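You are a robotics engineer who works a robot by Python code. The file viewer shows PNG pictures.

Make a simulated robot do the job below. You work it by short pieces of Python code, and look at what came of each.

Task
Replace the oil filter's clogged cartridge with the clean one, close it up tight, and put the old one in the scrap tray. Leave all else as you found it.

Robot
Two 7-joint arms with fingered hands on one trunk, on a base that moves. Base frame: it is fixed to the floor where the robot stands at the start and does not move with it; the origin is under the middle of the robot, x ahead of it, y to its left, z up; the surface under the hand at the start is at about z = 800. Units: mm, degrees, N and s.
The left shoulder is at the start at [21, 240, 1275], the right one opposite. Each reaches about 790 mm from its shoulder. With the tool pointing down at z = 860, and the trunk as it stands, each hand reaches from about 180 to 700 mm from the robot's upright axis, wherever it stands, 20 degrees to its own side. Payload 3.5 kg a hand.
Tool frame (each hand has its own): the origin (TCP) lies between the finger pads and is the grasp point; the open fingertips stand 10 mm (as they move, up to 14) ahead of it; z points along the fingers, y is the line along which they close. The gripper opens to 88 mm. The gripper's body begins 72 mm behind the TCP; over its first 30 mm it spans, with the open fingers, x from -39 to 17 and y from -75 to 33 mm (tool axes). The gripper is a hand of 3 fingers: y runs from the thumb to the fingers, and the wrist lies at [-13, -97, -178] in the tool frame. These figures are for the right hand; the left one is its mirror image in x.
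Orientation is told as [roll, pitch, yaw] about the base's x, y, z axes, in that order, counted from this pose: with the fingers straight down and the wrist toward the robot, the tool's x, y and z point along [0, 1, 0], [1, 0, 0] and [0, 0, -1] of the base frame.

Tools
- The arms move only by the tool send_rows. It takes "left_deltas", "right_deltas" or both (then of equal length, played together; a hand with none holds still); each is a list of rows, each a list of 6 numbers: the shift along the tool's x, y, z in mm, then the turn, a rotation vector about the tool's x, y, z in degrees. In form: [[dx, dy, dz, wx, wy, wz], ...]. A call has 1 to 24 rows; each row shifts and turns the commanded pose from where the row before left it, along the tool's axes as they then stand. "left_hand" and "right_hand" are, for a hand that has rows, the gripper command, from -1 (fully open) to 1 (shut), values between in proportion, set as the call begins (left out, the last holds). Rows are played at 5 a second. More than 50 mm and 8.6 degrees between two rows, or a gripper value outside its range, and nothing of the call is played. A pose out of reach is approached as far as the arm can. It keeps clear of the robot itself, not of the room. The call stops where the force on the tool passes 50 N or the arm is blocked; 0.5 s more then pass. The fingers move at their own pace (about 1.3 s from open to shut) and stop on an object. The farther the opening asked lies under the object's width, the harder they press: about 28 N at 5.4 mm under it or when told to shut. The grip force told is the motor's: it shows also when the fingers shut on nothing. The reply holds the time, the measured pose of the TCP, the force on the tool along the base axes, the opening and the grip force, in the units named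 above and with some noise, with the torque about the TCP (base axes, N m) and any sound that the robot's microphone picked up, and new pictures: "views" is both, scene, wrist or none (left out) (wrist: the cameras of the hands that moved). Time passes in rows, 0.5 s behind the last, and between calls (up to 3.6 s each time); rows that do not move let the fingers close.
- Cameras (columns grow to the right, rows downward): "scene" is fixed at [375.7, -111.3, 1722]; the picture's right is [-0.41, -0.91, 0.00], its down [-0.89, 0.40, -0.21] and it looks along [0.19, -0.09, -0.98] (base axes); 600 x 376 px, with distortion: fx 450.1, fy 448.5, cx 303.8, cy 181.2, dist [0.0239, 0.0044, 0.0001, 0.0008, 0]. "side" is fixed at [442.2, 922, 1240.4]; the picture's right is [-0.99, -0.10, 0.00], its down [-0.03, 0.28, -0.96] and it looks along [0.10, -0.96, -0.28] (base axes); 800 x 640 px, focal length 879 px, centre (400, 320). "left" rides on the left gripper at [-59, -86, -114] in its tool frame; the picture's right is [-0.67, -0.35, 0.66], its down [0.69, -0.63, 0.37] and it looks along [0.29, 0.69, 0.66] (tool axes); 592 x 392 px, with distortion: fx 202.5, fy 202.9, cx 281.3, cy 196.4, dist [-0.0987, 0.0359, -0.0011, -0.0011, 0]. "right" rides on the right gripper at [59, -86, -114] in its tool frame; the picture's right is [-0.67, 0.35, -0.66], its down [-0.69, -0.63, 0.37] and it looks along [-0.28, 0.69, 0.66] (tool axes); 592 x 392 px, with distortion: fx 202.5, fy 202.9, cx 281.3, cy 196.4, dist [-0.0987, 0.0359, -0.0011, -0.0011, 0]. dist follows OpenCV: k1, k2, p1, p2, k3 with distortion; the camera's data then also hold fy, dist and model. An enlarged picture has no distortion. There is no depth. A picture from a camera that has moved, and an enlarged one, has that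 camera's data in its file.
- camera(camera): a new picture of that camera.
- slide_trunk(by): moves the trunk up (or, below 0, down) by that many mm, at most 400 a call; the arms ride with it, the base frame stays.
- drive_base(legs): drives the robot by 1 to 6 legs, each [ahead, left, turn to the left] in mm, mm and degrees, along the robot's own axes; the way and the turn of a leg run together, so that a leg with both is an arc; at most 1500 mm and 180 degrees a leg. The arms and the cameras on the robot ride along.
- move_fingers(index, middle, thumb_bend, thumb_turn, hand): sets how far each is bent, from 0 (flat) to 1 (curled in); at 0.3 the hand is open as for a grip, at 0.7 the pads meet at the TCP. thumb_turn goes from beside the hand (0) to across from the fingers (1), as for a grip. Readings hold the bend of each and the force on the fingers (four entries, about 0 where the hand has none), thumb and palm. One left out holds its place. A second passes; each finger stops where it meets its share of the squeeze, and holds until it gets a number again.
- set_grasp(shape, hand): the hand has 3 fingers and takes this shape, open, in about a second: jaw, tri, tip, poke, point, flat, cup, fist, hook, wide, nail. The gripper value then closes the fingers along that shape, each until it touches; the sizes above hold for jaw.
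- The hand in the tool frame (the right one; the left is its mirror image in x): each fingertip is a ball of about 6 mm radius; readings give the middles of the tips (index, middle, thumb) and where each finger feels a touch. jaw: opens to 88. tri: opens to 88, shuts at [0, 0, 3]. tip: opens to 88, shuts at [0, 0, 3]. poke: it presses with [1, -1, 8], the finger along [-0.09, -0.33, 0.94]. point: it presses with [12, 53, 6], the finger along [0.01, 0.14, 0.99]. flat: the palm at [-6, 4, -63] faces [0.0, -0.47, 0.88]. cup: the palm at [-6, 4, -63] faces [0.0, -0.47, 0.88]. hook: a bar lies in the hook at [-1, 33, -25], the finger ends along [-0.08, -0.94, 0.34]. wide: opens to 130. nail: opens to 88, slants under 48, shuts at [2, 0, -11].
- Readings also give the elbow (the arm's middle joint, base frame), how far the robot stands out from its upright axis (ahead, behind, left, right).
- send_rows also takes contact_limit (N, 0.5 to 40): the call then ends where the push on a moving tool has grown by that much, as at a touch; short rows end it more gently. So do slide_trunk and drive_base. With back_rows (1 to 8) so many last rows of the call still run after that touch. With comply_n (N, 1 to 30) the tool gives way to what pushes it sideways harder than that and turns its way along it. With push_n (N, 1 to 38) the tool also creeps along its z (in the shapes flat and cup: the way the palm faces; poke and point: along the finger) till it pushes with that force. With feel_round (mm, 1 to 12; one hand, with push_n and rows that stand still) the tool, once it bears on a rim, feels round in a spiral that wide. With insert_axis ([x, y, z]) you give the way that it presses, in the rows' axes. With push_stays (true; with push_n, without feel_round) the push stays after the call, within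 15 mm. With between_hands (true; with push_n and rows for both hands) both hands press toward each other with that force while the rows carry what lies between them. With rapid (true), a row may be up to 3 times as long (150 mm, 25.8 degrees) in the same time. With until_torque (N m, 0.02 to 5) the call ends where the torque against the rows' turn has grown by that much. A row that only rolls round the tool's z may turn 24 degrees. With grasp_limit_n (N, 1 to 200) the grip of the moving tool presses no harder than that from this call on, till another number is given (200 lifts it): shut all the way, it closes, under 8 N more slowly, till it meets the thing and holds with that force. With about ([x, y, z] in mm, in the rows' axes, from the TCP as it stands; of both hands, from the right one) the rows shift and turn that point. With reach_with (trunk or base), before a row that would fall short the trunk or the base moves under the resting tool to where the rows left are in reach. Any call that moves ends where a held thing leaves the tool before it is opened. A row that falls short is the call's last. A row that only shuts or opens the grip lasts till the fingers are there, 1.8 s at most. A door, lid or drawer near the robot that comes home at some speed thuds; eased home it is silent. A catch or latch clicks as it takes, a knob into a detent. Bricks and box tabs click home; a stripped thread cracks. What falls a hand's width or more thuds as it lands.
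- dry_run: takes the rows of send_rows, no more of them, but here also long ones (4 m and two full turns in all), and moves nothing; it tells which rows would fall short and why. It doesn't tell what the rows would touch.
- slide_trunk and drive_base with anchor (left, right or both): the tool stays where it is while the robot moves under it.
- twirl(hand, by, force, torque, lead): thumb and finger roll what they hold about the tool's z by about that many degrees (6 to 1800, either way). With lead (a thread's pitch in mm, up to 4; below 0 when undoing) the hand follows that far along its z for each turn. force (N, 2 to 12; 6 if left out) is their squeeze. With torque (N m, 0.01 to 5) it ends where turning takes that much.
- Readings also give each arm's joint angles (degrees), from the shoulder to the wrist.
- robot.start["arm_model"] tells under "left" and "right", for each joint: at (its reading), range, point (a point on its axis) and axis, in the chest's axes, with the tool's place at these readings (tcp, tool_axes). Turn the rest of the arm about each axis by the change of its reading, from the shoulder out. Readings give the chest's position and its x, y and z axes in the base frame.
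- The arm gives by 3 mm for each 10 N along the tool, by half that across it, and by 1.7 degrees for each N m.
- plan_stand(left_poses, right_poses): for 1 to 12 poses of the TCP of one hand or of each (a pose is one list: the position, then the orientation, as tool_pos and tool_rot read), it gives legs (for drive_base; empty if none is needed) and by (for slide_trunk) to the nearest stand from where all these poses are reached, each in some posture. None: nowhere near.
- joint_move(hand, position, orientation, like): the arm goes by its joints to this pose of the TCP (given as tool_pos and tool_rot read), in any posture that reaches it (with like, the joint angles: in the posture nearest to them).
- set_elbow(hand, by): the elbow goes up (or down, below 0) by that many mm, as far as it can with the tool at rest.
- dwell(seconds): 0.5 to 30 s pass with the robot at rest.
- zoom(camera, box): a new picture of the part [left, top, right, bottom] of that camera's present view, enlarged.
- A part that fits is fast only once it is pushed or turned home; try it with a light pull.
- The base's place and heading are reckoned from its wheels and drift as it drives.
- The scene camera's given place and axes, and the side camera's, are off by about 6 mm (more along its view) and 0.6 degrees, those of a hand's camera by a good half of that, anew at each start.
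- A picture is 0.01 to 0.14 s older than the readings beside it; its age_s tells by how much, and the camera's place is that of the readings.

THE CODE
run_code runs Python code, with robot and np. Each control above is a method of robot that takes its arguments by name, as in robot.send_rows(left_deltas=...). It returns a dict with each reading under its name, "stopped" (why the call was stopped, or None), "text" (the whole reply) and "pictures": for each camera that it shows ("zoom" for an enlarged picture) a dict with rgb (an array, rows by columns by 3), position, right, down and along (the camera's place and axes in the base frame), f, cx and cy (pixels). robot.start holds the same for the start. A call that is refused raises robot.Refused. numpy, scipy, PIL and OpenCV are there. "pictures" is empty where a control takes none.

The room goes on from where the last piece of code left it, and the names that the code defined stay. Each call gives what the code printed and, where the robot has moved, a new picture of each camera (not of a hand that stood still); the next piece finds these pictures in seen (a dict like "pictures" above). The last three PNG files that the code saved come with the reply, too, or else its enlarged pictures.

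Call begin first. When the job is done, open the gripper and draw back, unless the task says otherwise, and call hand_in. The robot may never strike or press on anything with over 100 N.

Request:
begin()

```text
The code runs in /workdir/runs/start0.
time_s: 0.0
left_tool_pos: [385.5, 120.4, 967.6]
left_tool_rot: [0.0, 0.0, 0.0]
left_ft_force: [0.0, 1.0, 0.5]
left_wrist_torque: [-0.04, -0.02, 0.0]
left_finger_gap: 87.7
left_grip_force: 0.0
left_shape: jaw
left_bend: [0.3, 0.3, 0.3, 0.97]
left_finger forces: [0.0, 0.0, 0.0, 0.0, 0.1, 0.0]
left_fingertips: [[-5.0, 49.1, 2.3], [8.7, 49.8, 2.7], [0.2, -50.7, 1.1]]
left_joint angles: [5.1, -7.0, -17.2, 126.7, 23.2, -117.3, 49.9]
left_elbow: [62.8, 193.8, 981.9]
right_tool_pos: [405.5, -229.4, 939.6]
right_tool_rot: [-0.1, 0.0, 0.0]
right_ft_force: [0.7, -1.0, -1.1]
right_wrist_torque: [-0.01, 0.0, 0.0]
right_finger_gap: 87.6
right_grip_force: 0.1
right_shape: jaw
right_bend: [0.3, 0.3, 0.3, 0.97]
right_finger forces: [0.0, 0.1, 0.0, 0.0, 0.1, 0.0]
right_fingertips: [[5.1, 49.9, 0.7], [-9.0, 50.6, 3.1], [0.2, -49.3, 0.7]]
right_joint angles: [4.0, 6.9, -2.5, 124.1, 38.0, -107.9, 41.3]
right_elbow: [60.3, -276.2, 976.9]
trunk travel left (down, up): [-350.0, 105.0]
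robot x, y, heading: [1.1, 2.2, -0.2]
stands out: [470.0, 237.0, 300.0, 326.0]
chest position: [-20.0, -0.7, 1274.5]
chest axes: [[0.9995, 0.0, -0.0318], [0.0, 1.0, 0.0004], [0.0318, -0.0004, 0.9995]]
at 0 s; pictures: scene, right, left, side
```

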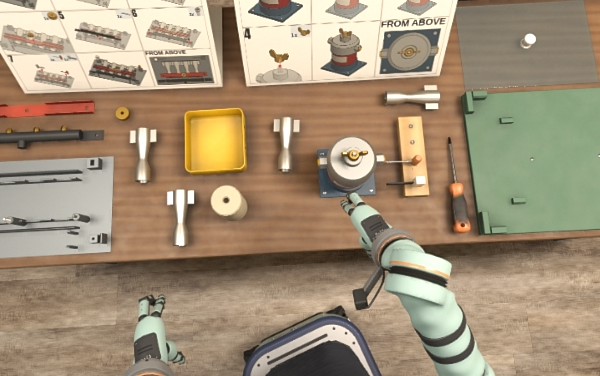

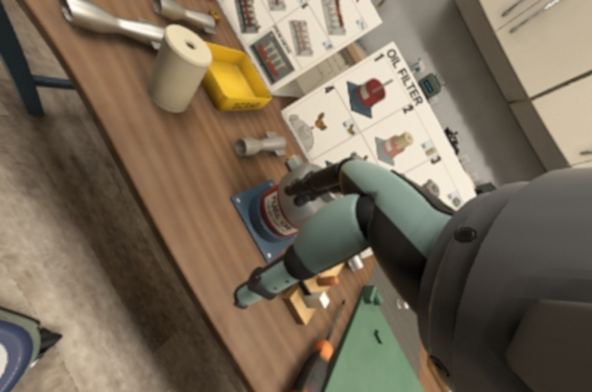

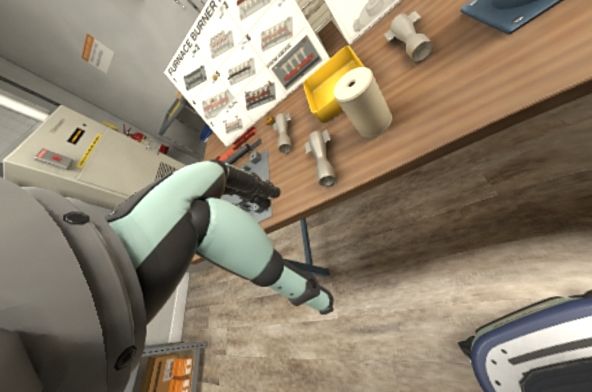

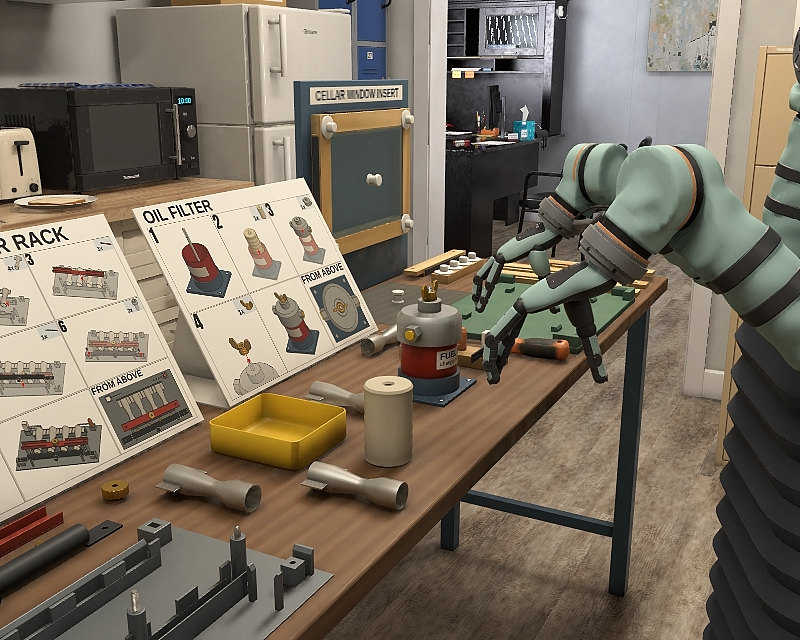

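```python
from PIL import Image
import cv2
def save(p,name): Image.fromarray(p['rgb']).save(name)
r=robot.zoom(camera='side',box=[130,170,390,410]); save(r['pictures']['zoom'],'a.png')
print(r['text'])
r=robot.zoom(camera='side',box=[340,260,520,430]); save(r['pictures']['zoom'],'b.png')
r=robot.zoom(camera='scene',box=[290,100,450,220]); save(r['pictures']['zoom'],'c.png')
print({k:v for k,v in r['pictures']['zoom'].items() if k!='rgb'}, r['pictures']['zoom']['rgb'].shape)
print(robot.start.keys())
print(robot.start['arm_model'])
```

```text
2.67 times; it has an f, cx and cy of its own
{'position': array([ 375.7, -111.3, 1722. ]), 'right': array([-0.413 , -0.9107,  0.    ]), 'down': array([-0.8907,  0.4039, -0.2087]), 'along': array([ 0.1901, -0.0862, -0.978 ]), 'f': 1408.6, 'cx': 93.5, 'cy': 254.7, 'age_s': 0.013} (377, 600, 3)
dict_keys(['stopped', 'text', 'time_s', 'left_tool_pos', 'left_tool_rot', 'left_ft_force', 'left_wrist_torque', 'left_finger_gap', 'left_grip_force', 'left_shape', 'left_bend', 'left_finger forces', 'left_fingertips', 'left_joint angles', 'left_elbow', 'right_tool_pos', 'right_tool_rot', 'right_ft_force', 'right_wrist_torque', 'right_finger_gap', 'right_grip_force', 'right_shape', 'right_bend', 'right_finger forces', 'right_fingertips', 'right_joint angles', 'right_elbow', 'trunk travel left (down, up)', 'robot x, y, heading', 'stands out', 'chest position', 'chest axes', 'pictures', 'arm_model'])
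{'left': {'at': [5.12, -7.01, -17.23, 126.73, 23.22, -117.27, 49.9], 'range': [[-66.0, 170.0], [-23.0, 147.0], [-147.0, 147.0], [2.0, 144.0], [-164.0, 164.0], [-164.0, 164.0], [-172.0, 172.0]], 'point': [[38.6, 173.6, 1.1], [40.4, 240.9, 1.1], [47.9, 229.8, -88.2], [92.4, 194.5, -293.2], [175.0, 169.5, -251.3], [311.9, 134.2, -117.9], [346.4, 134.2, -160.8]], 'axis': [[0.0003, -0.9555, -0.2951], [0.9959, -0.0264, 0.0863], [-0.0825, 0.1235, 0.9889], [-0.3302, -0.9396, 0.0899], [-0.7043, 0.1819, -0.6862], [-0.8296, -0.5579, -0.0253], [-0.6267, 0.0, 0.7793]], 'slides': [False, False, False, False, False, False, False], 'tcp': [414.3, 121.5, -292.6], 'tool_axes': [[-0.0002, 1.0, -0.0001], [0.9995, 0.0002, 0.0315], [0.0315, -0.0001, -0.9995]]}, 'right': {'at': [3.96, 6.85, -2.46, 124.13, 37.97, -107.88, 41.3], 'range': [[-66.0, 170.0], [-23.0, 147.0], [-147.0, 147.0], [2.0, 144.0], [-164.0, 164.0], [-164.0, 164.0], [-172.0, 172.0]], 'point': [[38.6, -172.5, 1.2], [40.0, -239.8, 1.3], [46.2, -250.6, -88.2], [89.6, -273.8, -295.2], [179.2, -264.8, -262.3], [332.0, -241.7, -144.4], [366.5, -241.7, -187.2]], 'axis': [[-0.0003, -0.9552, 0.2959], [-0.9975, -0.0204, -0.067], [0.069, -0.119, -0.9905], [0.055, -0.9909, 0.1229], [0.7858, 0.1189, 0.6069], [0.7588, -0.6506, -0.0309], [0.627, -0.0005, -0.779]], 'slides': [False, False, False, False, False, False, False], 'tcp': [434.5, -229.1, -319.0], 'tool_axes': [[0.0001, 1.0, -0.0005], [0.9995, -0.0001, 0.032], [0.032, -0.0005, -0.9995]]}}
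at 0 s; pictures: a.png, b.png, c.png
```

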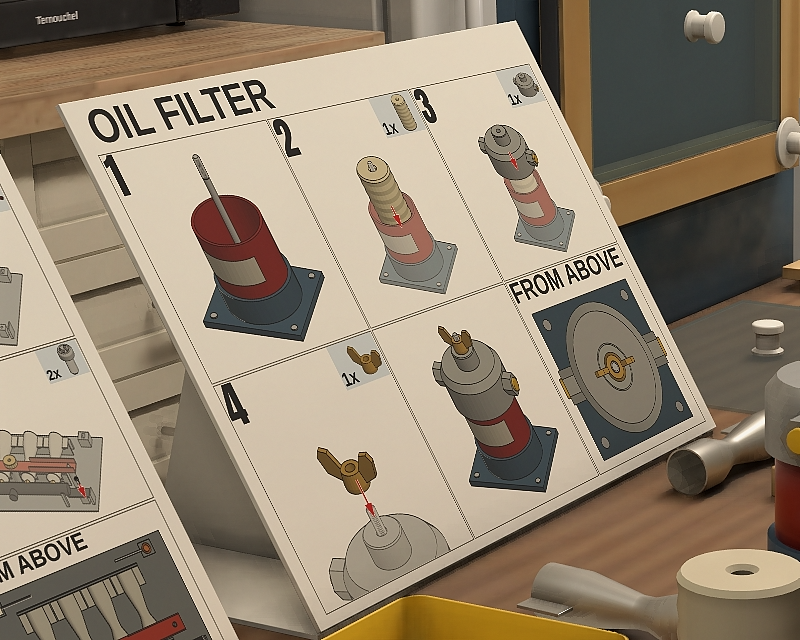

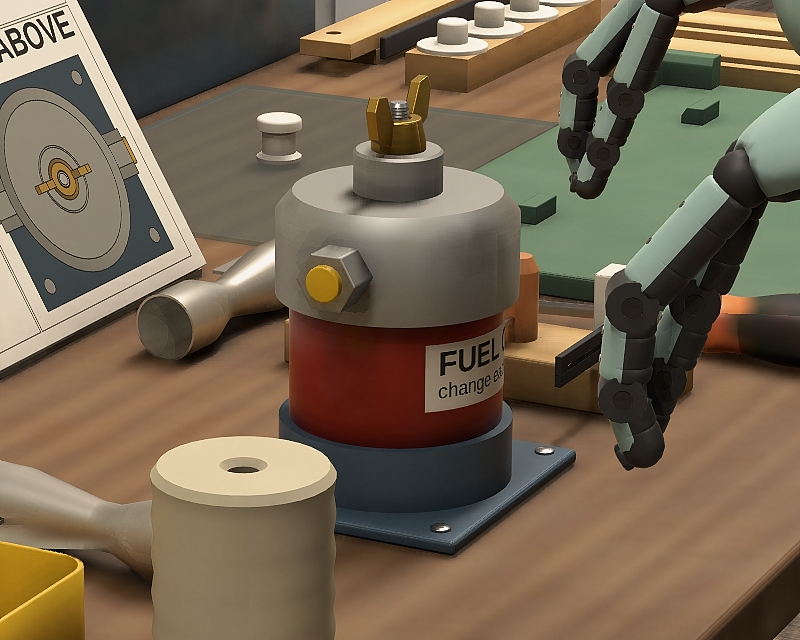

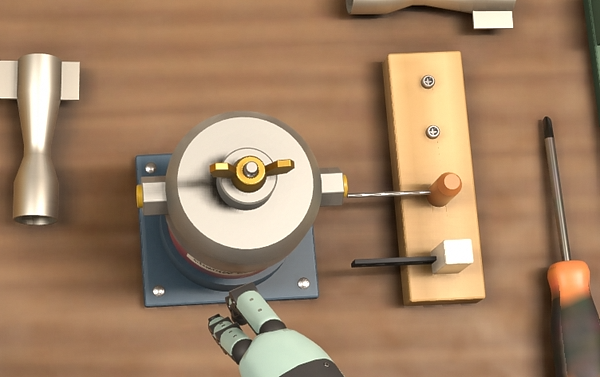

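```python
r=robot.zoom(camera='scene',box=[230,0,470,100]); save(r['pictures']['zoom'],'a.png')
r=robot.zoom(camera='scene',box=[150,90,310,250]); save(r['pictures']['zoom'],'b.png'); zs1=r['pictures']['zoom']
print({k:v for k,v in zs1.items() if k!='rgb'})
r=robot.zoom(camera='side',box=[190,340,430,520]); save(r['pictures']['zoom'],'c.png'); zd1=r['pictures']['zoom']
print({k:v for k,v in zd1.items() if k!='rgb'})
for k,p in robot.start['pictures'].items(): print(k,{a:b for a,b in p.items() if a!='rgb'})
```

```text
{'position': array([ 375.7, -111.3, 1722. ]), 'right': array([-0.413 , -0.9107,  0.    ]), 'down': array([-0.8907,  0.4039, -0.2087]), 'along': array([ 0.1901, -0.0862, -0.978 ]), 'f': 1056.1, 'cx': 472.7, 'cy': 214.5, 'age_s': 0.013}
{'position': array([ 442.2,  922. , 1240.4]), 'right': array([-0.9945, -0.105 ,  0.    ]), 'down': array([-0.029 ,  0.2751, -0.961 ]), 'along': array([ 0.1009, -0.9557, -0.2766]), 'f': 2930.6, 'cx': 700.0, 'cy': -46.7, 'age_s': 0.039}
scene {'position': array([ 375.7, -111.3, 1722. ]), 'right': array([-0.413 , -0.9107,  0.    ]), 'down': array([-0.8907,  0.4039, -0.2087]), 'along': array([ 0.1901, -0.0862, -0.978 ]), 'f': 450.1, 'cx': 303.8, 'cy': 181.2, 'fy': 448.5, 'dist': array([0.0239, 0.0044, 0.0001, 0.0008, 0.    ]), 'model': 'radial', 'age_s': 0.013}
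right {'position': array([ 320.3, -170.3, 1053.8]), 'right': array([ 0.3491, -0.6705,  0.6546]), 'down': array([-0.6301, -0.6849, -0.3656]), 'along': array([ 0.6936, -0.2849, -0.6616]), 'f': 202.5, 'cx': 281.3, 'cy': 196.4, 'fy': 202.9, 'dist': array([-0.0987,  0.0359, -0.0011, -0.0011,  0.    ]), 'model': 'radial', 'age_s': 0.032}
left {'position': array([ 301.2,   62.1, 1080.4]), 'right': array([-0.3492, -0.6693, -0.6557]), 'down': array([-0.63  ,  0.6857, -0.3644]), 'along': array([ 0.6936,  0.2859, -0.6612]), 'f': 202.5, 'cx': 281.3, 'cy': 196.4, 'fy': 202.9, 'dist': array([-0.0987,  0.0359, -0.0011, -0.0011,  0.    ]), 'model': 'radial', 'age_s': 0.028}
side {'position': array([ 442.2,  922. , 1240.4]), 'right': array([-0.9945, -0.105 ,  0.    ]), 'down': array([-0.029 ,  0.2751, -0.961 ]), 'along': array([ 0.1009, -0.9557, -0.2766]), 'f': 879.2, 'cx': 400.0, 'cy': 320.0, 'age_s': 0.039}
at 0 s; pictures: a.png, b.png, c.png
```

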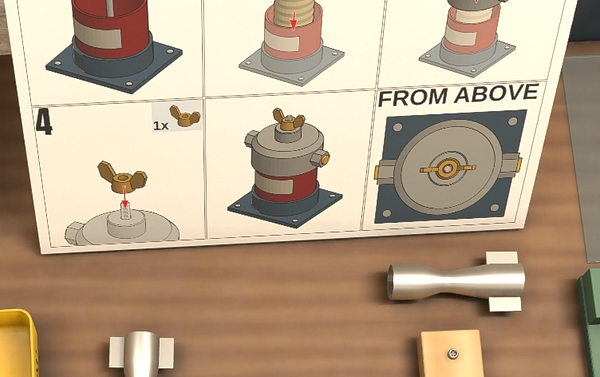

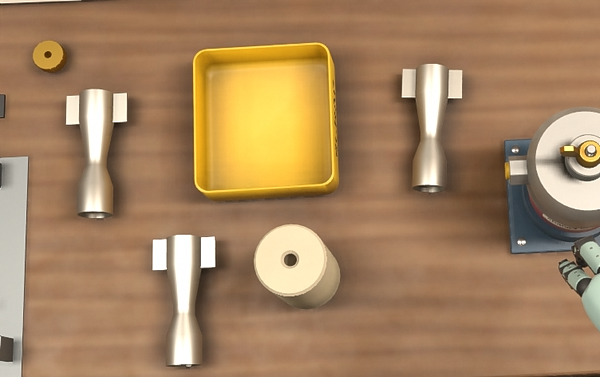

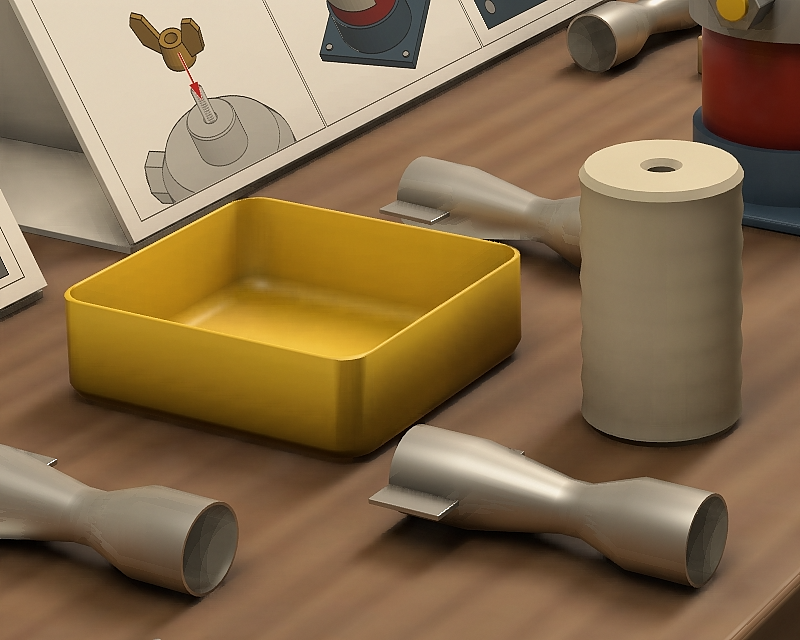

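```python
from scipy.spatial.transform import Rotation as Rot
def ray(p,u,v):
    if 'dist' in p:
        K=np.array([[p['f'],0,p['cx']],[0,p.get('fy',p['f']),p['cy']],[0,0,1]])
        x,y=cv2.undistortPointsIter(np.array([[[u,v]]],float),K,np.array(p['dist']),None,None,(cv2.TERM_CRITERIA_COUNT|cv2.TERM_CRITERIA_EPS,100,1e-9))[0,0]
    else:
        x=(u-p['cx'])/p['f']; y=(v-p['cy'])/p['f']
    d=np.array(p['along'])+x*np.array(p['right'])+y*np.array(p['down'])
    return np.array(p['position'],float), d/np.linalg.norm(d)
def proj(p,X):
    d=np.array(X,float)-p['position']
    z=d@p['along']; x=d@p['right']/z; y=d@p['down']/z
    if 'dist' in p:
        k1,k2,p1,p2,k3=p['dist']; r2=x*x+y*y; s=1+k1*r2+k2*r2*r2+k3*r2**3
        x,y=x*s+2*p1*x*y+p2*(r2+2*x*x), y*s+p1*(r2+2*y*y)+2*p2*x*y
    return np.array([p['cx']+p['f']*x,p['cy']+p.get('fy',p['f'])*y])
def onz(p,u,v,z):
    o,d=ray(p,u,v); return o+d*(z-o[2])/d[2]
def tri(*obs):
    A=np.zeros((3,3));b=np.zeros(3);rs=[ray(*o) for o in obs]
    for o,d in rs:
        M=np.eye(3)-np.outer(d,d);A+=M;b+=M@o
    X=np.linalg.solve(A,b)
    return X.round(1),[round(float(np.linalg.norm(np.cross(X-o,d))),1) for o,d in rs]
def Z(cam,box,name=None):
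    p=robot.zoom(camera=cam,box=box)['pictures']['zoom']
    if name: save(p,name)
    return p
np.set_printoptions(suppress=True,precision=2,linewidth=150)
zd2=Z('side',[340,260,520,430]); zs2=Z('scene',[290,100,450,220])
print('cart top',tri((zs1,290,260),(zd1,661,165)))
print('cart top',tri((zs1,290,260),(zd2,243,465)))
print('rod top',tri((zs2,250,169),(zd2,399,104)))
print('plug',tri((zs2,139,196),(zd2,322,284)))
print('screw near-left',tri((zs2,159,292),(zd2,440,527)))
print('screw near-right',tri((zs2,304,284),(zd2,544,450)))
print('wingL',tri((zs2,214,168),(zd2,378,98)))
print('wingR',tri((zs2,290,163),(zd2,423,76)))
print('tray',tri((zs1,197,193),(zd1,350,359)), tri((zs1,336,187),(zd1,519,250)),tri((zs1,326,45),(zd1,248,198)),tri((zs1,195,52),(zd1,67,295)))
```

```text
cart top (array([560.8, -36.4, 886.3]), [3.8, 3.8])
cart top (array([560.8, -36.4, 886.3]), [3.8, 3.8])
rod top (array([ 531.5, -282.6,  941.5]), [4.5, 4.5])
plug (array([ 555.1, -225.3,  887.7]), [4.6, 4.6])
screw near-left (array([ 510.3, -222.2,  795.8]), [4.1, 4.1])
screw near-right (array([ 475. , -313.1,  794.5]), [4.4, 4.4])
wingL (array([ 538.5, -262.6,  948.7]), [5.0, 5.0])
wingR (array([ 524. , -303.5,  947.5]), [4.5, 4.5])
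tray (array([660.7,  19.1, 832.7]), [3.5, 3.5]) (array([619. , -92. , 829.3]), [1.5, 1.5]) (array([ 738. , -135. ,  830.8]), [5.6, 5.6]) (array([777.5, -26.9, 833.6]), [6.8, 6.8])
at 0 s; pictures: 008_zoom.png, 009_zoom.png
```

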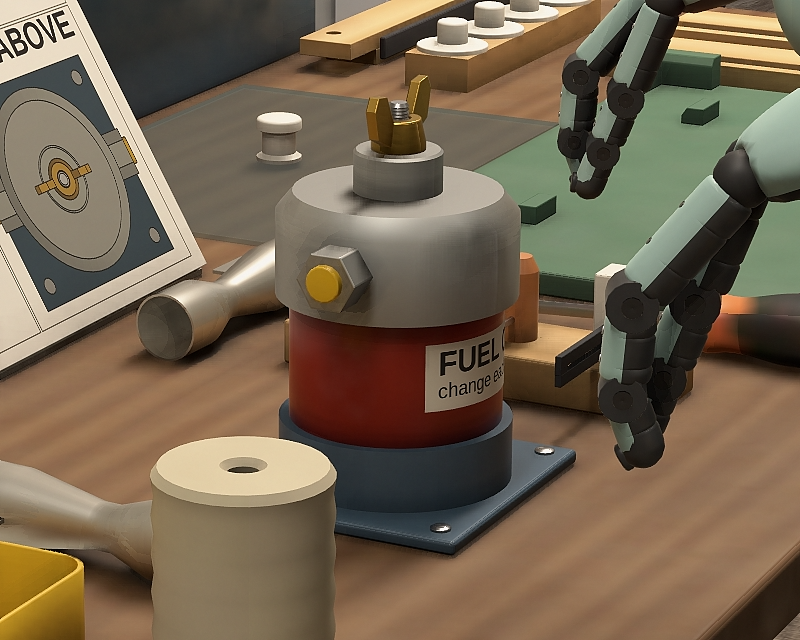

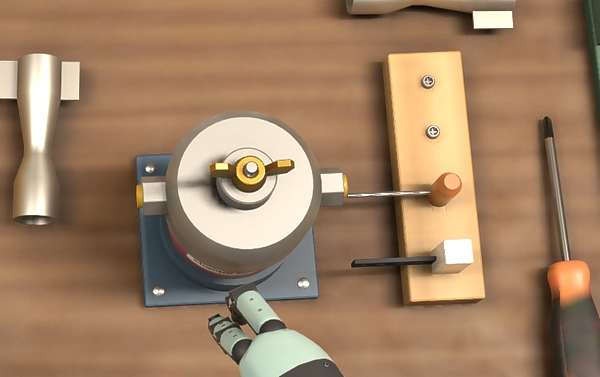

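```python
R0=np.array([[0,1,0],[1,0,0],[0,0,-1]],float).T
def Rm(rpy): return Rot.from_euler('xyz',rpy,degrees=True).as_matrix()@R0
S=dict(robot.start)
def upd(r):
    global S
    S.update({k:v for k,v in r.items() if k!='pictures'}); return r
def pose(h='right'): return np.array(S[h+'_tool_pos'],float),np.array(S[h+'_tool_rot'],float)
def mkrows(p0,Ra,p1,Rb,step=30,astep=7,n=None):
    p0=np.array(p0,float);p1=np.array(p1,float)
    rv=Rot.from_matrix(Ra.T@Rb).as_rotvec()
    if n is None: n=max(1,int(np.ceil(np.linalg.norm(p1-p0)/step)),int(np.ceil(np.degrees(np.linalg.norm(rv))/astep)))
    rows=[];R=Ra.copy()
    for i in range(n):
        rows.append(list(R.T@(p1-p0)/n)+list(np.degrees(rv)/n))
        R=R@Rot.from_rotvec(rv/n).as_matrix()
    return [[float(x) for x in r] for r in rows]
def dry(poses,h='right'):
    p,e=pose(h);R=Rm(e);rows=[]
    for q,f in poses:
        rows+=mkrows(p,R,q,Rm(f),n=1);p=np.array(q,float);R=Rm(f)
    return robot.dry_run(**{h+'_deltas':rows})['text']
sc=robot.start['pictures']['scene']
print('edge',onz(sc,100,264,792),onz(sc,300,255,792),onz(sc,550,241,792))
F=np.array([531,-283,945.])
print(dry([(F,[0,0,0])]+[(F,[0,0,y]) for y in range(20,161,20)]))
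print(dry([(F,[0,0,0])]+[(F,[0,0,-y]) for y in range(20,161,20)]))
print(dry([(F,[0,0,0]),(F+[0,0,110],[0,0,0]),([698,-58,1000],[0,0,0]),([698,-58,880],[0,0,0])]))
print(dry([(F,[0,0,0]),(F+[0,0,110],[0,0,20]),([698,-58,1000],[0,0,20]),([698,-58,880],[0,0,20])]))
print(robot.plan_stand(right_poses=[[531,-283,945,0,0,-60],[531,-283,945,0,0,90],[531,-283,1060,0,0,0],[698,-58,880,0,0,10],[698,-58,980,0,0,10],[561,-36,870,0,0,0]])['text'])
```

```text
edge [570.28 253.22 792.  ] [ 419.  -122.4  792. ] [ 235.64 -598.16  792.  ]
right hand would fall short: row 8, 9 (row 8: the arm is stretched; short by 1.0 mm and 16.0 degrees; the last pose is in reach with the trunk moved by -150.0 mm; with reach_with the robot looks for a place from which the rows are in reach)
right fingertips at the last pose, as now bent (base frame): [[483.0, -271.0, 945.0], [486.0, -258.0, 944.0], [577.0, -300.0, 946.0]]
right hand would fall short: row 9 (row 9: joint 7 at its end (1 is at the shoulder); short by 1.0 mm and 18.0 degrees; the last pose is in reach with the trunk moved by -150.0 mm; with reach_with the robot looks for a place from which the rows are in reach)
right fingertips at the last pose, as now bent (base frame): [[486.0, -305.0, 945.0], [480.0, -292.0, 944.0], [577.0, -266.0, 946.0]]
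right hand would fall short: row 3, 4 (row 3: the arm is stretched; short by 6.0 mm and 0.0 degrees; the last pose is in reach with the trunk moved by -150.0 mm; with reach_with the robot looks for a place from which the rows are in reach)
right fingertips at the last pose, as now bent (base frame): [[746.0, -53.0, 881.0], [747.0, -67.0, 880.0], [647.0, -58.0, 882.0]]
right hand would fall short: row 3, 4 (row 3: the arm is stretched; short by 8.0 mm and 0.0 degrees; the last pose is in reach with the trunk moved by -150.0 mm; with reach_with the robot looks for a place from which the rows are in reach)
right fingertips at the last pose, as now bent (base frame): [[742.0, -37.0, 881.0], [747.0, -49.0, 880.0], [650.0, -75.0, 882.0]]
legs: [[75.0, 75.0, 0.0]]
by: -200.0
at 0 s; pictures: scene, side
```

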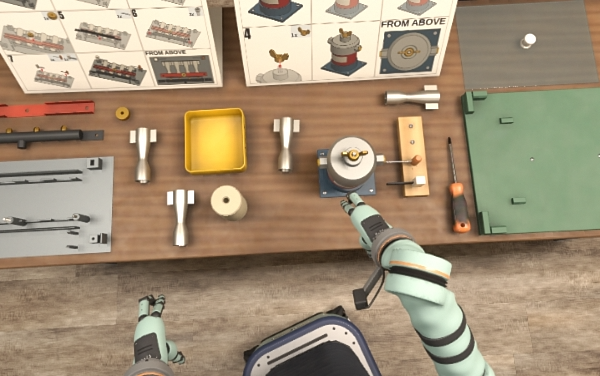

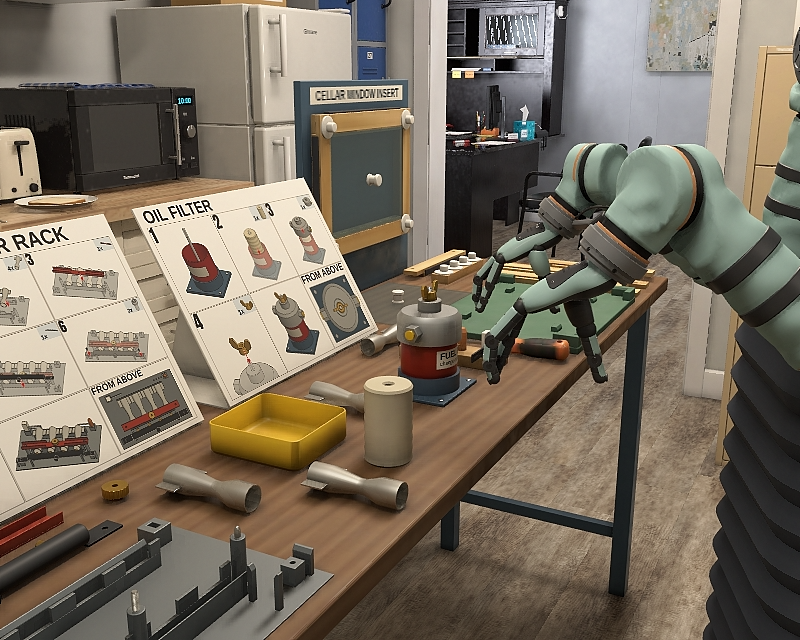

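```python
CMD={}
def brief(r,h='right'):
    print('t',r['time_s'],'pos',r[h+'_tool_pos'],'rot',r[h+'_tool_rot'],'F',r[h+'_ft_force'],'T',r[h+'_wrist_torque'],'gap',r[h+'_finger_gap'],'grip',r[h+'_grip_force'],'stop',r['stopped'])
    for l in r['text'].split('\n'):
        if 'sound' in l.lower() or 'heard' in l.lower(): print('   ',l)
def go(p=None,e=None,h='right',step=30,astep=7,n=None,hand=None,quiet=False,hold=0,**kw):
    p0,e0=pose(h)
    p=p0 if p is None else np.array(p,float); e=e0 if e is None else e
    rows=mkrows(p0,Rm(e0),p,Rm(e),step,astep,n)+[[0]*6]*hold
    for i in range(0,len(rows),24):
        a={h+'_deltas':rows[i:i+24]}
        if hand is not None: a[h+'_hand']=hand
        r=upd(robot.send_rows(**a,**kw))
        if r['stopped']: break
    if not quiet: brief(r,h)
    return r
go([405,-229,1010],[0,0,0])
r=go([480,-270,1010],[0,0,0])
print(r['text'])
```

```text
t 1.7 pos [404.3, -228.4, 1011.7] rot [-0.1, 0.1, 0.0] F [-0.2, 0.2, -0.1] T [0.01, 0.05, 0.01] gap 87.7 grip 0.0 stop None
t 2.9 pos [480.6, -270.7, 1010.6] rot [0.1, 0.2, 0.0] F [-0.6, 0.3, 0.3] T [-0.04, 0.02, 0.02] gap 87.7 grip 0.1 stop None
time_s: 2.9
left_tool_pos: [385.3, 120.3, 967.9]
left_tool_rot: [0.1, 0.0, 0.0]
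left_ft_force: [-1.2, 0.3, -0.2]
left_wrist_torque: [-0.01, 0.04, 0.05]
left_finger_gap: 87.7
left_grip_force: 0.2
left_shape: jaw
left_bend: [0.3, 0.3, 0.3, 0.97]
left_finger forces: [0.0, 0.0, 0.0, 0.0, 0.0, 0.1]
left_fingertips: [[-5.0, 49.1, 2.3], [8.7, 49.8, 2.7], [0.2, -50.7, 1.1]]
left_joint angles: [5.1, -7.1, -17.3, 126.8, 23.2, -117.4, 49.9]
left_elbow: [62.3, 194.1, 977.8]
right_tool_pos: [480.6, -270.7, 1010.6]
right_tool_rot: [0.1, 0.2, 0.0]
right_ft_force: [-0.6, 0.3, 0.3]
right_wrist_torque: [-0.04, 0.02, 0.02]
right_finger_gap: 87.7
right_grip_force: 0.1
right_shape: jaw
right_bend: [0.3, 0.3, 0.3, 0.97]
right_finger forces: [0.0, 0.1, 0.0, 0.1, 0.0, 0.1]
right_fingertips: [[5.1, 49.9, 0.7], [-9.0, 50.6, 3.1], [0.2, -49.3, 0.7]]
right_joint angles: [21.7, 17.8, 3.1, 114.1, 55.2, -118.7, 49.9]
right_elbow: [158.4, -323.7, 1015.6]
right joints allow a turn about the tool's z of: [90.0, -290.0]
trunk travel left (down, up): [-350.0, 105.0]
robot x, y, heading: [1.1, 2.2, -0.2]
stands out: [544.0, 237.0, 300.0, 385.0]
chest position: [-19.6, -0.9, 1274.6]
chest axes: [[0.9995, 0.0, -0.0321], [0.0, 1.0, 0.0006], [0.0321, -0.0006, 0.9995]]
at 3 s; pictures: scene, right, side
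```

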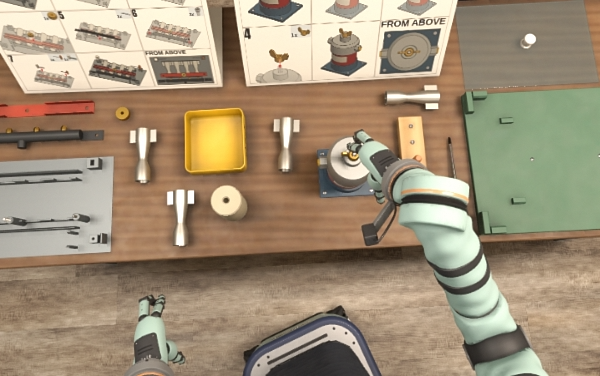

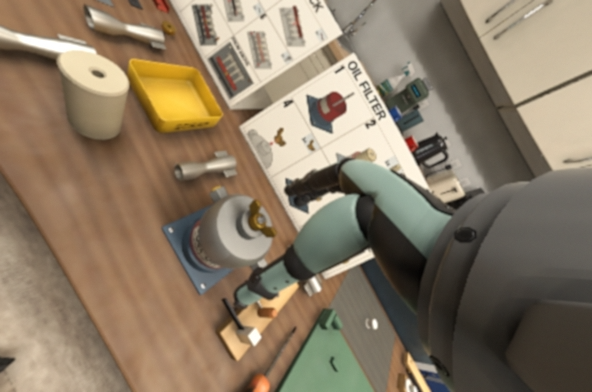

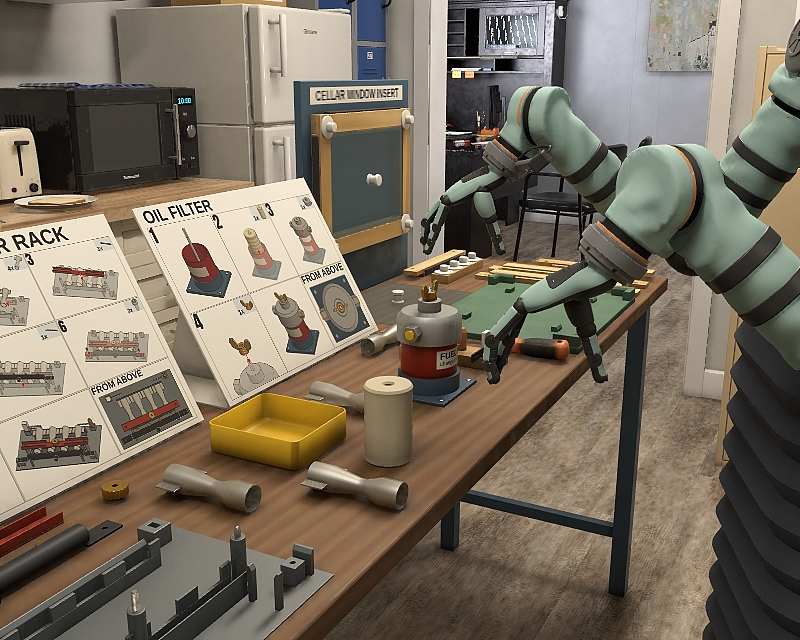

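```python
from PIL import ImageDraw
def wz(X,half=50,cam='right',name=None):
    p=robot.camera(camera=cam); upd({k:v for k,v in p.items() if k.startswith(('right_','left_'))}); p=p['pictures'][cam]
    H,W=p['rgb'].shape[:2]
    u,v=proj(p,X); hv=half*H/W
    u=min(max(u,half),W-half); v=min(max(v,hv),H-hv)
    return Z(cam,[int(round(u-half)),int(round(v-hv)),int(round(u+half)),int(round(v+hv))],name)
def mont(ps,name,cols=2,grid=False):
    ims=[p['rgb'] if isinstance(p,dict) else p for p in ps]
    H=max(i.shape[0] for i in ims);W=max(i.shape[1] for i in ims)
    rows=(len(ims)+cols-1)//cols
    M=np.zeros((H*rows,W*cols,3),np.uint8)
    for k,i in enumerate(ims): M[(k//cols)*H:(k//cols)*H+i.shape[0],(k%cols)*W:(k%cols)*W+i.shape[1]]=i
    Image.fromarray(M).save(name)
ROD=np.array([531.5,-282.6,941.5])
V=[]
for y in [0,-45,-90,-130]:
    go([531,-283,985],[0,0,y],hold=2)
    V.append((wz(ROD),pose()))
for y in [-45,45,90]:
    go([531,-283,985],[0,0,y],hold=2)
    if y>0: V.append((wz(ROD),pose()))
mont([v[0] for v in V[:4]],'a.png'); mont([v[0] for v in V[4:]],'b.png')
for v in V: print({k:x for k,x in v[0].items() if k!='rgb'},v[0]['rgb'].shape,proj(v[0],ROD))
```

```text
t 4.2 pos [530.4, -280.2, 986.6] rot [0.0, 0.0, 0.1] F [-0.1, -0.7, 0.5] T [0.01, -0.01, 0.01] gap 87.7 grip 0.2 stop None
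t 6.0 pos [531.0, -287.1, 983.4] rot [0.2, 0.0, -45.1] F [-0.4, -0.4, -0.3] T [0.02, -0.02, 0.02] gap 87.7 grip 0.1 stop None
t 8.5 pos [531.2, -281.9, 985.1] rot [0.0, -0.1, -89.9] F [0.5, 0.0, -0.4] T [0.0, 0.01, -0.01] gap 87.7 grip 0.0 stop None
t 10.2 pos [532.7, -283.3, 986.5] rot [-0.1, 0.0, -130.2] F [0.8, 0.4, 0.1] T [0.05, -0.01, 0.02] gap 87.7 grip 0.1 stop None
t 13.5 pos [530.3, -284.1, 983.8] rot [-0.2, 0.1, -44.7] F [0.6, 1.0, -0.8] T [0.0, 0.0, -0.01] gap 87.7 grip 0.0 stop None
t 17.2 pos [527.6, -282.1, 986.5] rot [-0.3, -0.5, 45.0] F [0.0, 0.4, 0.3] T [0.01, -0.04, -0.02] gap 87.7 grip 0.1 stop None
t 19.2 pos [533.0, -282.0, 983.4] rot [0.2, -0.3, 89.8] F [-0.6, -0.3, -0.1] T [-0.02, 0.03, -0.02] gap 87.7 grip 0.1 stop None
{'position': array([ 444.5, -221.6, 1100.6]), 'right': array([ 0.35, -0.67,  0.66]), 'down': array([-0.63, -0.69, -0.37]), 'along': array([ 0.7 , -0.29, -0.66]), 'f': 1157.8, 'cx': 516.6, 'cy': -94.7, 'age_s': 0.04} (393, 592, 3) [302.54 192.31]
{'position': array([ 511.4, -185. , 1097.5]), 'right': array([-0.23, -0.72,  0.65]), 'down': array([-0.93, -0.04, -0.37]), 'along': array([ 0.29, -0.69, -0.66]), 'f': 1155.4, 'cx': 539.8, 'cy': -89.0, 'age_s': 0.03} (393, 592, 3) [304.03 189.63]
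{'position': array([ 590. , -195.9, 1099.2]), 'right': array([-0.67, -0.35,  0.66]), 'down': array([-0.69,  0.63, -0.37]), 'along': array([-0.28, -0.7 , -0.66]), 'f': 1157.8, 'cx': 516.2, 'cy': -89.1, 'age_s': 0.039} (393, 592, 3) [300.71 190.46]
{'position': array([ 632.1, -256.2, 1099.3]), 'right': array([-0.74,  0.17,  0.66]), 'down': array([-0.12,  0.92, -0.36]), 'along': array([-0.67, -0.34, -0.66]), 'f': 1157.8, 'cx': 516.6, 'cy': -94.7, 'age_s': 0.044} (393, 592, 3) [300.47 192.34]
{'position': array([ 425.7, -302.5, 1097.5]), 'right': array([ 0.71, -0.23,  0.66]), 'down': array([ 0.04, -0.93, -0.37]), 'along': array([ 0.7 ,  0.29, -0.65]), 'f': 1160.1, 'cx': 504.8, 'cy': -83.8, 'age_s': 0.036} (393, 592, 3) [299.13 191.82]
{'position': array([ 475. , -367.3, 1098.3]), 'right': array([0.67, 0.34, 0.65]), 'down': array([ 0.68, -0.63, -0.37]), 'along': array([ 0.28,  0.7 , -0.66]), 'f': 1139.4, 'cx': 530.5, 'cy': -87.8, 'age_s': 0.043} (393, 592, 3) [304.1  190.32]
at 19 s; pictures: scene, right, side, a.png, b.png
```

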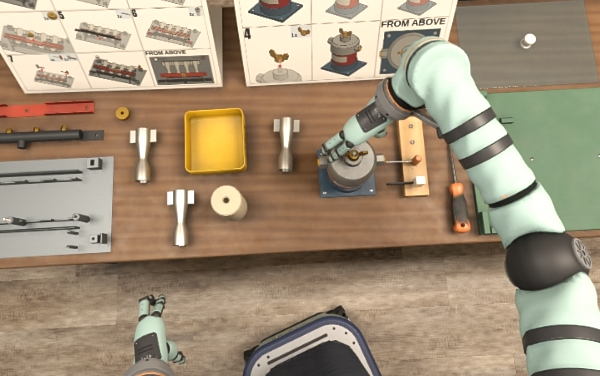

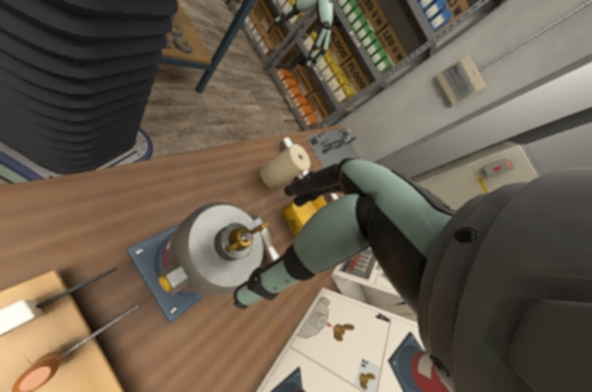

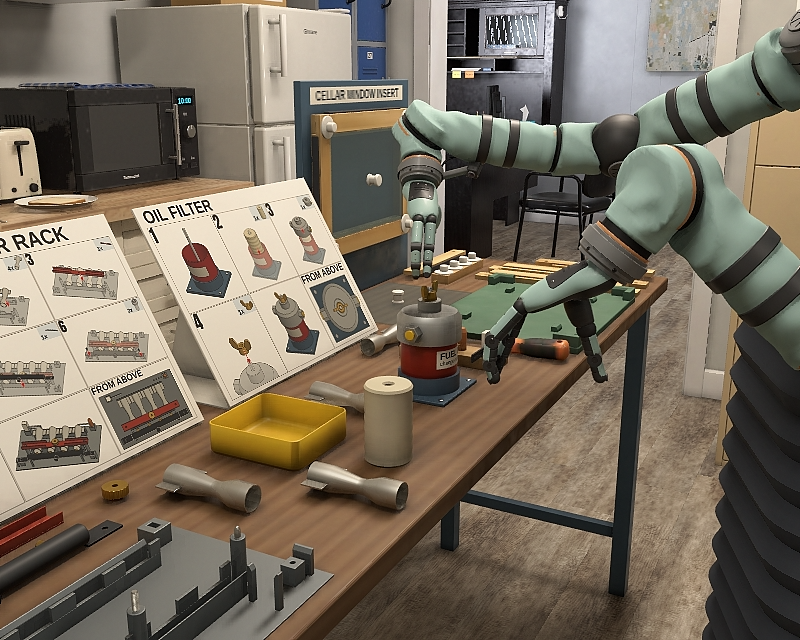

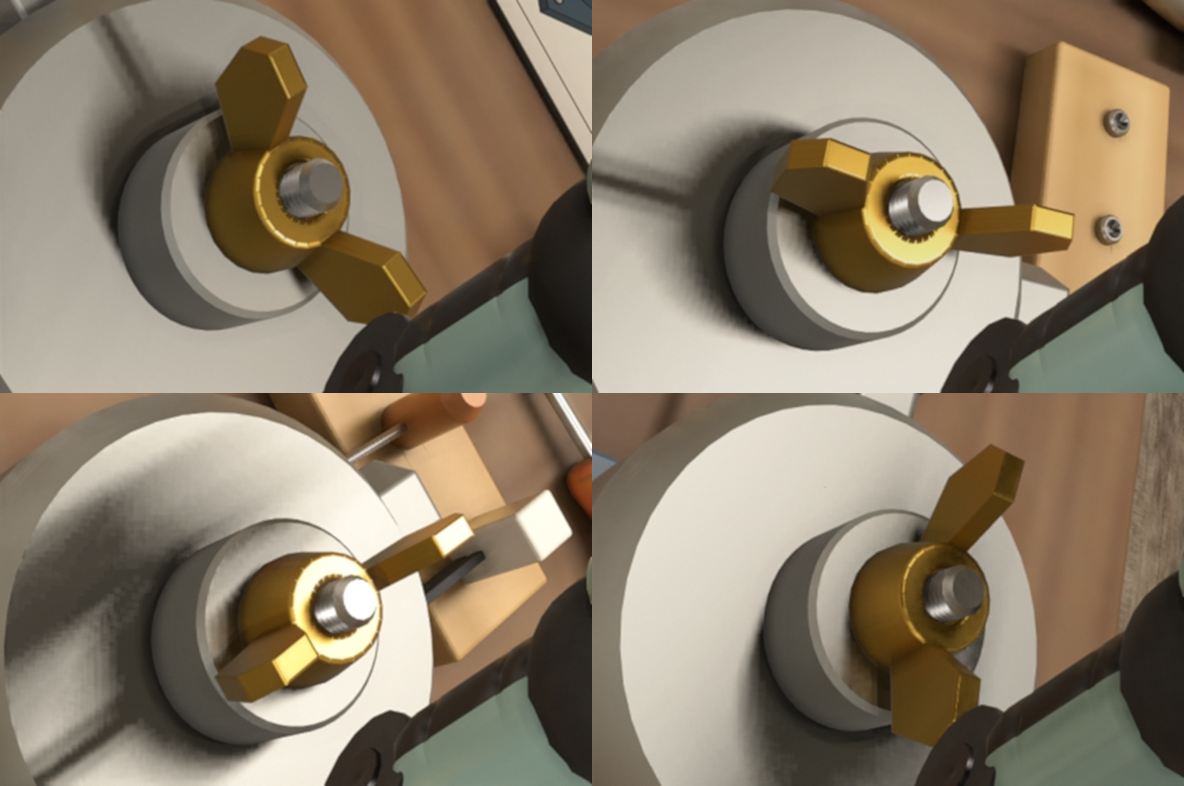

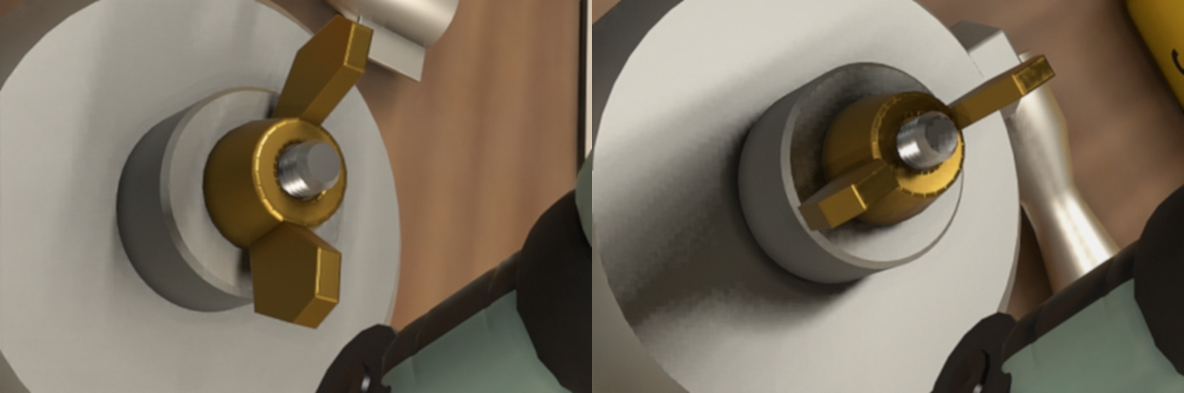

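```python
from scipy.optimize import least_squares
for v in V: print(v[1])
def camfix(p,x):
    # x: rot (deg, camera axes), trans (mm, camera axes)
    q={k:v for k,v in p.items()}
    C=np.array([p['right'],p['down'],p['along']]).T
    C2=C@Rot.from_rotvec(np.radians(x[:3])).as_matrix()
    q['right'],q['down'],q['along']=C2.T
    q['position']=np.array(p['position'])+C@x[3:6]
    return q
obs={'rod':[(322,183),(342,199),(359,206),(369,197),(323,163),(348,133)],
'A':[(287,68),(255,156),(294,268),None,(357,45),(442,73)],
'B':[(405,283),(462,218),(453,142),(416,83),(328,276),(249,206)]}
OBS=[(k,V[i][0],uv) for k in obs for i,uv in enumerate(obs[k]) if uv]
def BA(OBS):
    names=sorted(set(o[0] for o in OBS))
    X0=[tri(*[(o[1],*o[2]) for o in OBS if o[0]==k])[0] for k in names]
    def res(x):
        out=[]
        for k,p,uv in OBS:
            X=x[6+3*names.index(k):9+3*names.index(k)]
            q=camfix(p,x[:6]); d=np.linalg.norm(X-q['position'])
            out+=list((proj(q,X)-uv)*d/q['f']/0.6)
        return np.r_[out,x[:3]/0.35,x[3:6]/3.5]
    s=least_squares(res,np.r_[np.zeros(6),np.ravel(X0)])
    cov=np.linalg.inv(s.jac.T@s.jac); sd=np.sqrt(np.diag(cov))
    print('cam',s.x[:6],'sd',sd[:6],'rms mm',np.sqrt(np.mean(s.fun[:-6]**2))*0.6)
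    for i,k in enumerate(names): print(k,s.x[6+3*i:9+3*i],sd[6+3*i:9+3*i],'raw',X0[i])
    return s.x[:6],{k:s.x[6+3*i:9+3*i] for i,k in enumerate(names)}
HX,PT=BA(OBS)
```

```text
(array([ 530.4, -280.2,  986.6]), array([0. , 0. , 0.1]))
(array([ 531. , -287.1,  983.4]), array([  0.2,   0. , -45.1]))
(array([ 531.2, -281.9,  985.1]), array([  0. ,  -0.1, -89.9]))
(array([ 532.7, -283.3,  986.5]), array([  -0.1,    0. , -130.2]))
(array([ 527.6, -282.1,  986.5]), array([-0.3, -0.5, 45. ]))
(array([ 533. , -282. ,  983.4]), array([ 0.2, -0.3, 89.8]))
cam [ 0.09 -0.02 -0.01  2.89 -0.55  3.08] sd [0.33 0.34 0.35 3.01 1.61 3.27] rms mm 0.6958888277170364
A [ 533.84 -264.18  966.74] [0.34 0.65 5.44] raw [ 533.9 -263.5  961. ]
B [ 521.36 -296.23  964.88] [0.41 0.49 5.49] raw [ 520.8 -296.8  959.1]
rod [ 527.83 -279.59  961.03] [0.29 0.28 5.59] raw [ 527.6 -279.5  955. ]
at 19 s; pictures: none, as the robot has not moved
```

```python
class C: pass
CM={'right':(np.array([533.9,-282.2,983.5]),Rm([0,0,90])),'left':(pose('left')[0],Rm([0,0,0]))}
def sync(h='right'):
    p,e=pose(h); CM[h]=(p,Rm(e))
def go(p=None,e=None,h='right',step=30,astep=7,n=None,hand=None,quiet=False,hold=0,**kw):
    p0,Ra=CM[h]
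    p=p0 if p is None else np.array(p,float); Rb=Ra if e is None else (Rm(e) if np.ndim(e)==1 else e)
    rows=mkrows(p0,Ra,p,Rb,step,astep,n)+[[0]*6]*hold
    for i in range(0,len(rows),24):
        a={h+'_deltas':rows[i:i+24]}
        if hand is not None: a[h+'_hand']=hand
        r=upd(robot.send_rows(**a,**kw))
        if r['stopped']: break
    CM[h]=(p.copy(),Rb)
    if r['stopped'] or 'push_n' in kw or 'comply_n' in kw: sync(h)
    if not quiet: brief(r,h)
    return r
def tips(h='right'):
    p,e=pose(h); return p+np.array(S[h+'_fingertips'])@Rm(e).T
go([528,-280,1000],[0,0,0],hold=2)
r=go(hand=1,hold=8)
print(S['right_fingertips'],tips())
zd3=Z('side',[370,220,510,332],'a.png')
for t in tips(): print(proj(zd3,t))
print(proj(zd3,[527.8,-279.6,955]),zd3['f'])
```

```text
t 22.4 pos [528.5, -279.9, 1000.3] rot [-0.1, -0.1, -0.2] F [-0.8, -0.4, 0.1] T [0.04, -0.02, -0.01] gap 87.7 grip 0.0 stop None
t 27.4 pos [528.6, -279.9, 1000.3] rot [-0.1, -0.1, -0.2] F [0.5, -0.3, -0.5] T [-0.02, -0.02, 0.03] gap 0.0 grip 28.0 stop None
[[5.5, -2.6, 2.8], [-10.9, -0.9, 1.8], [-2.6, -0.4, 1.0]] [[ 526.02 -274.4   997.49]
 [ 527.67 -290.8   998.52]
 [ 528.19 -282.5   999.3 ]]
[345.56 167.03]
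[343.73 149.53]
[339.15 152.94]
[338.22 332.49] 5024.0
at 27 s; pictures: scene, right, side, a.png
```

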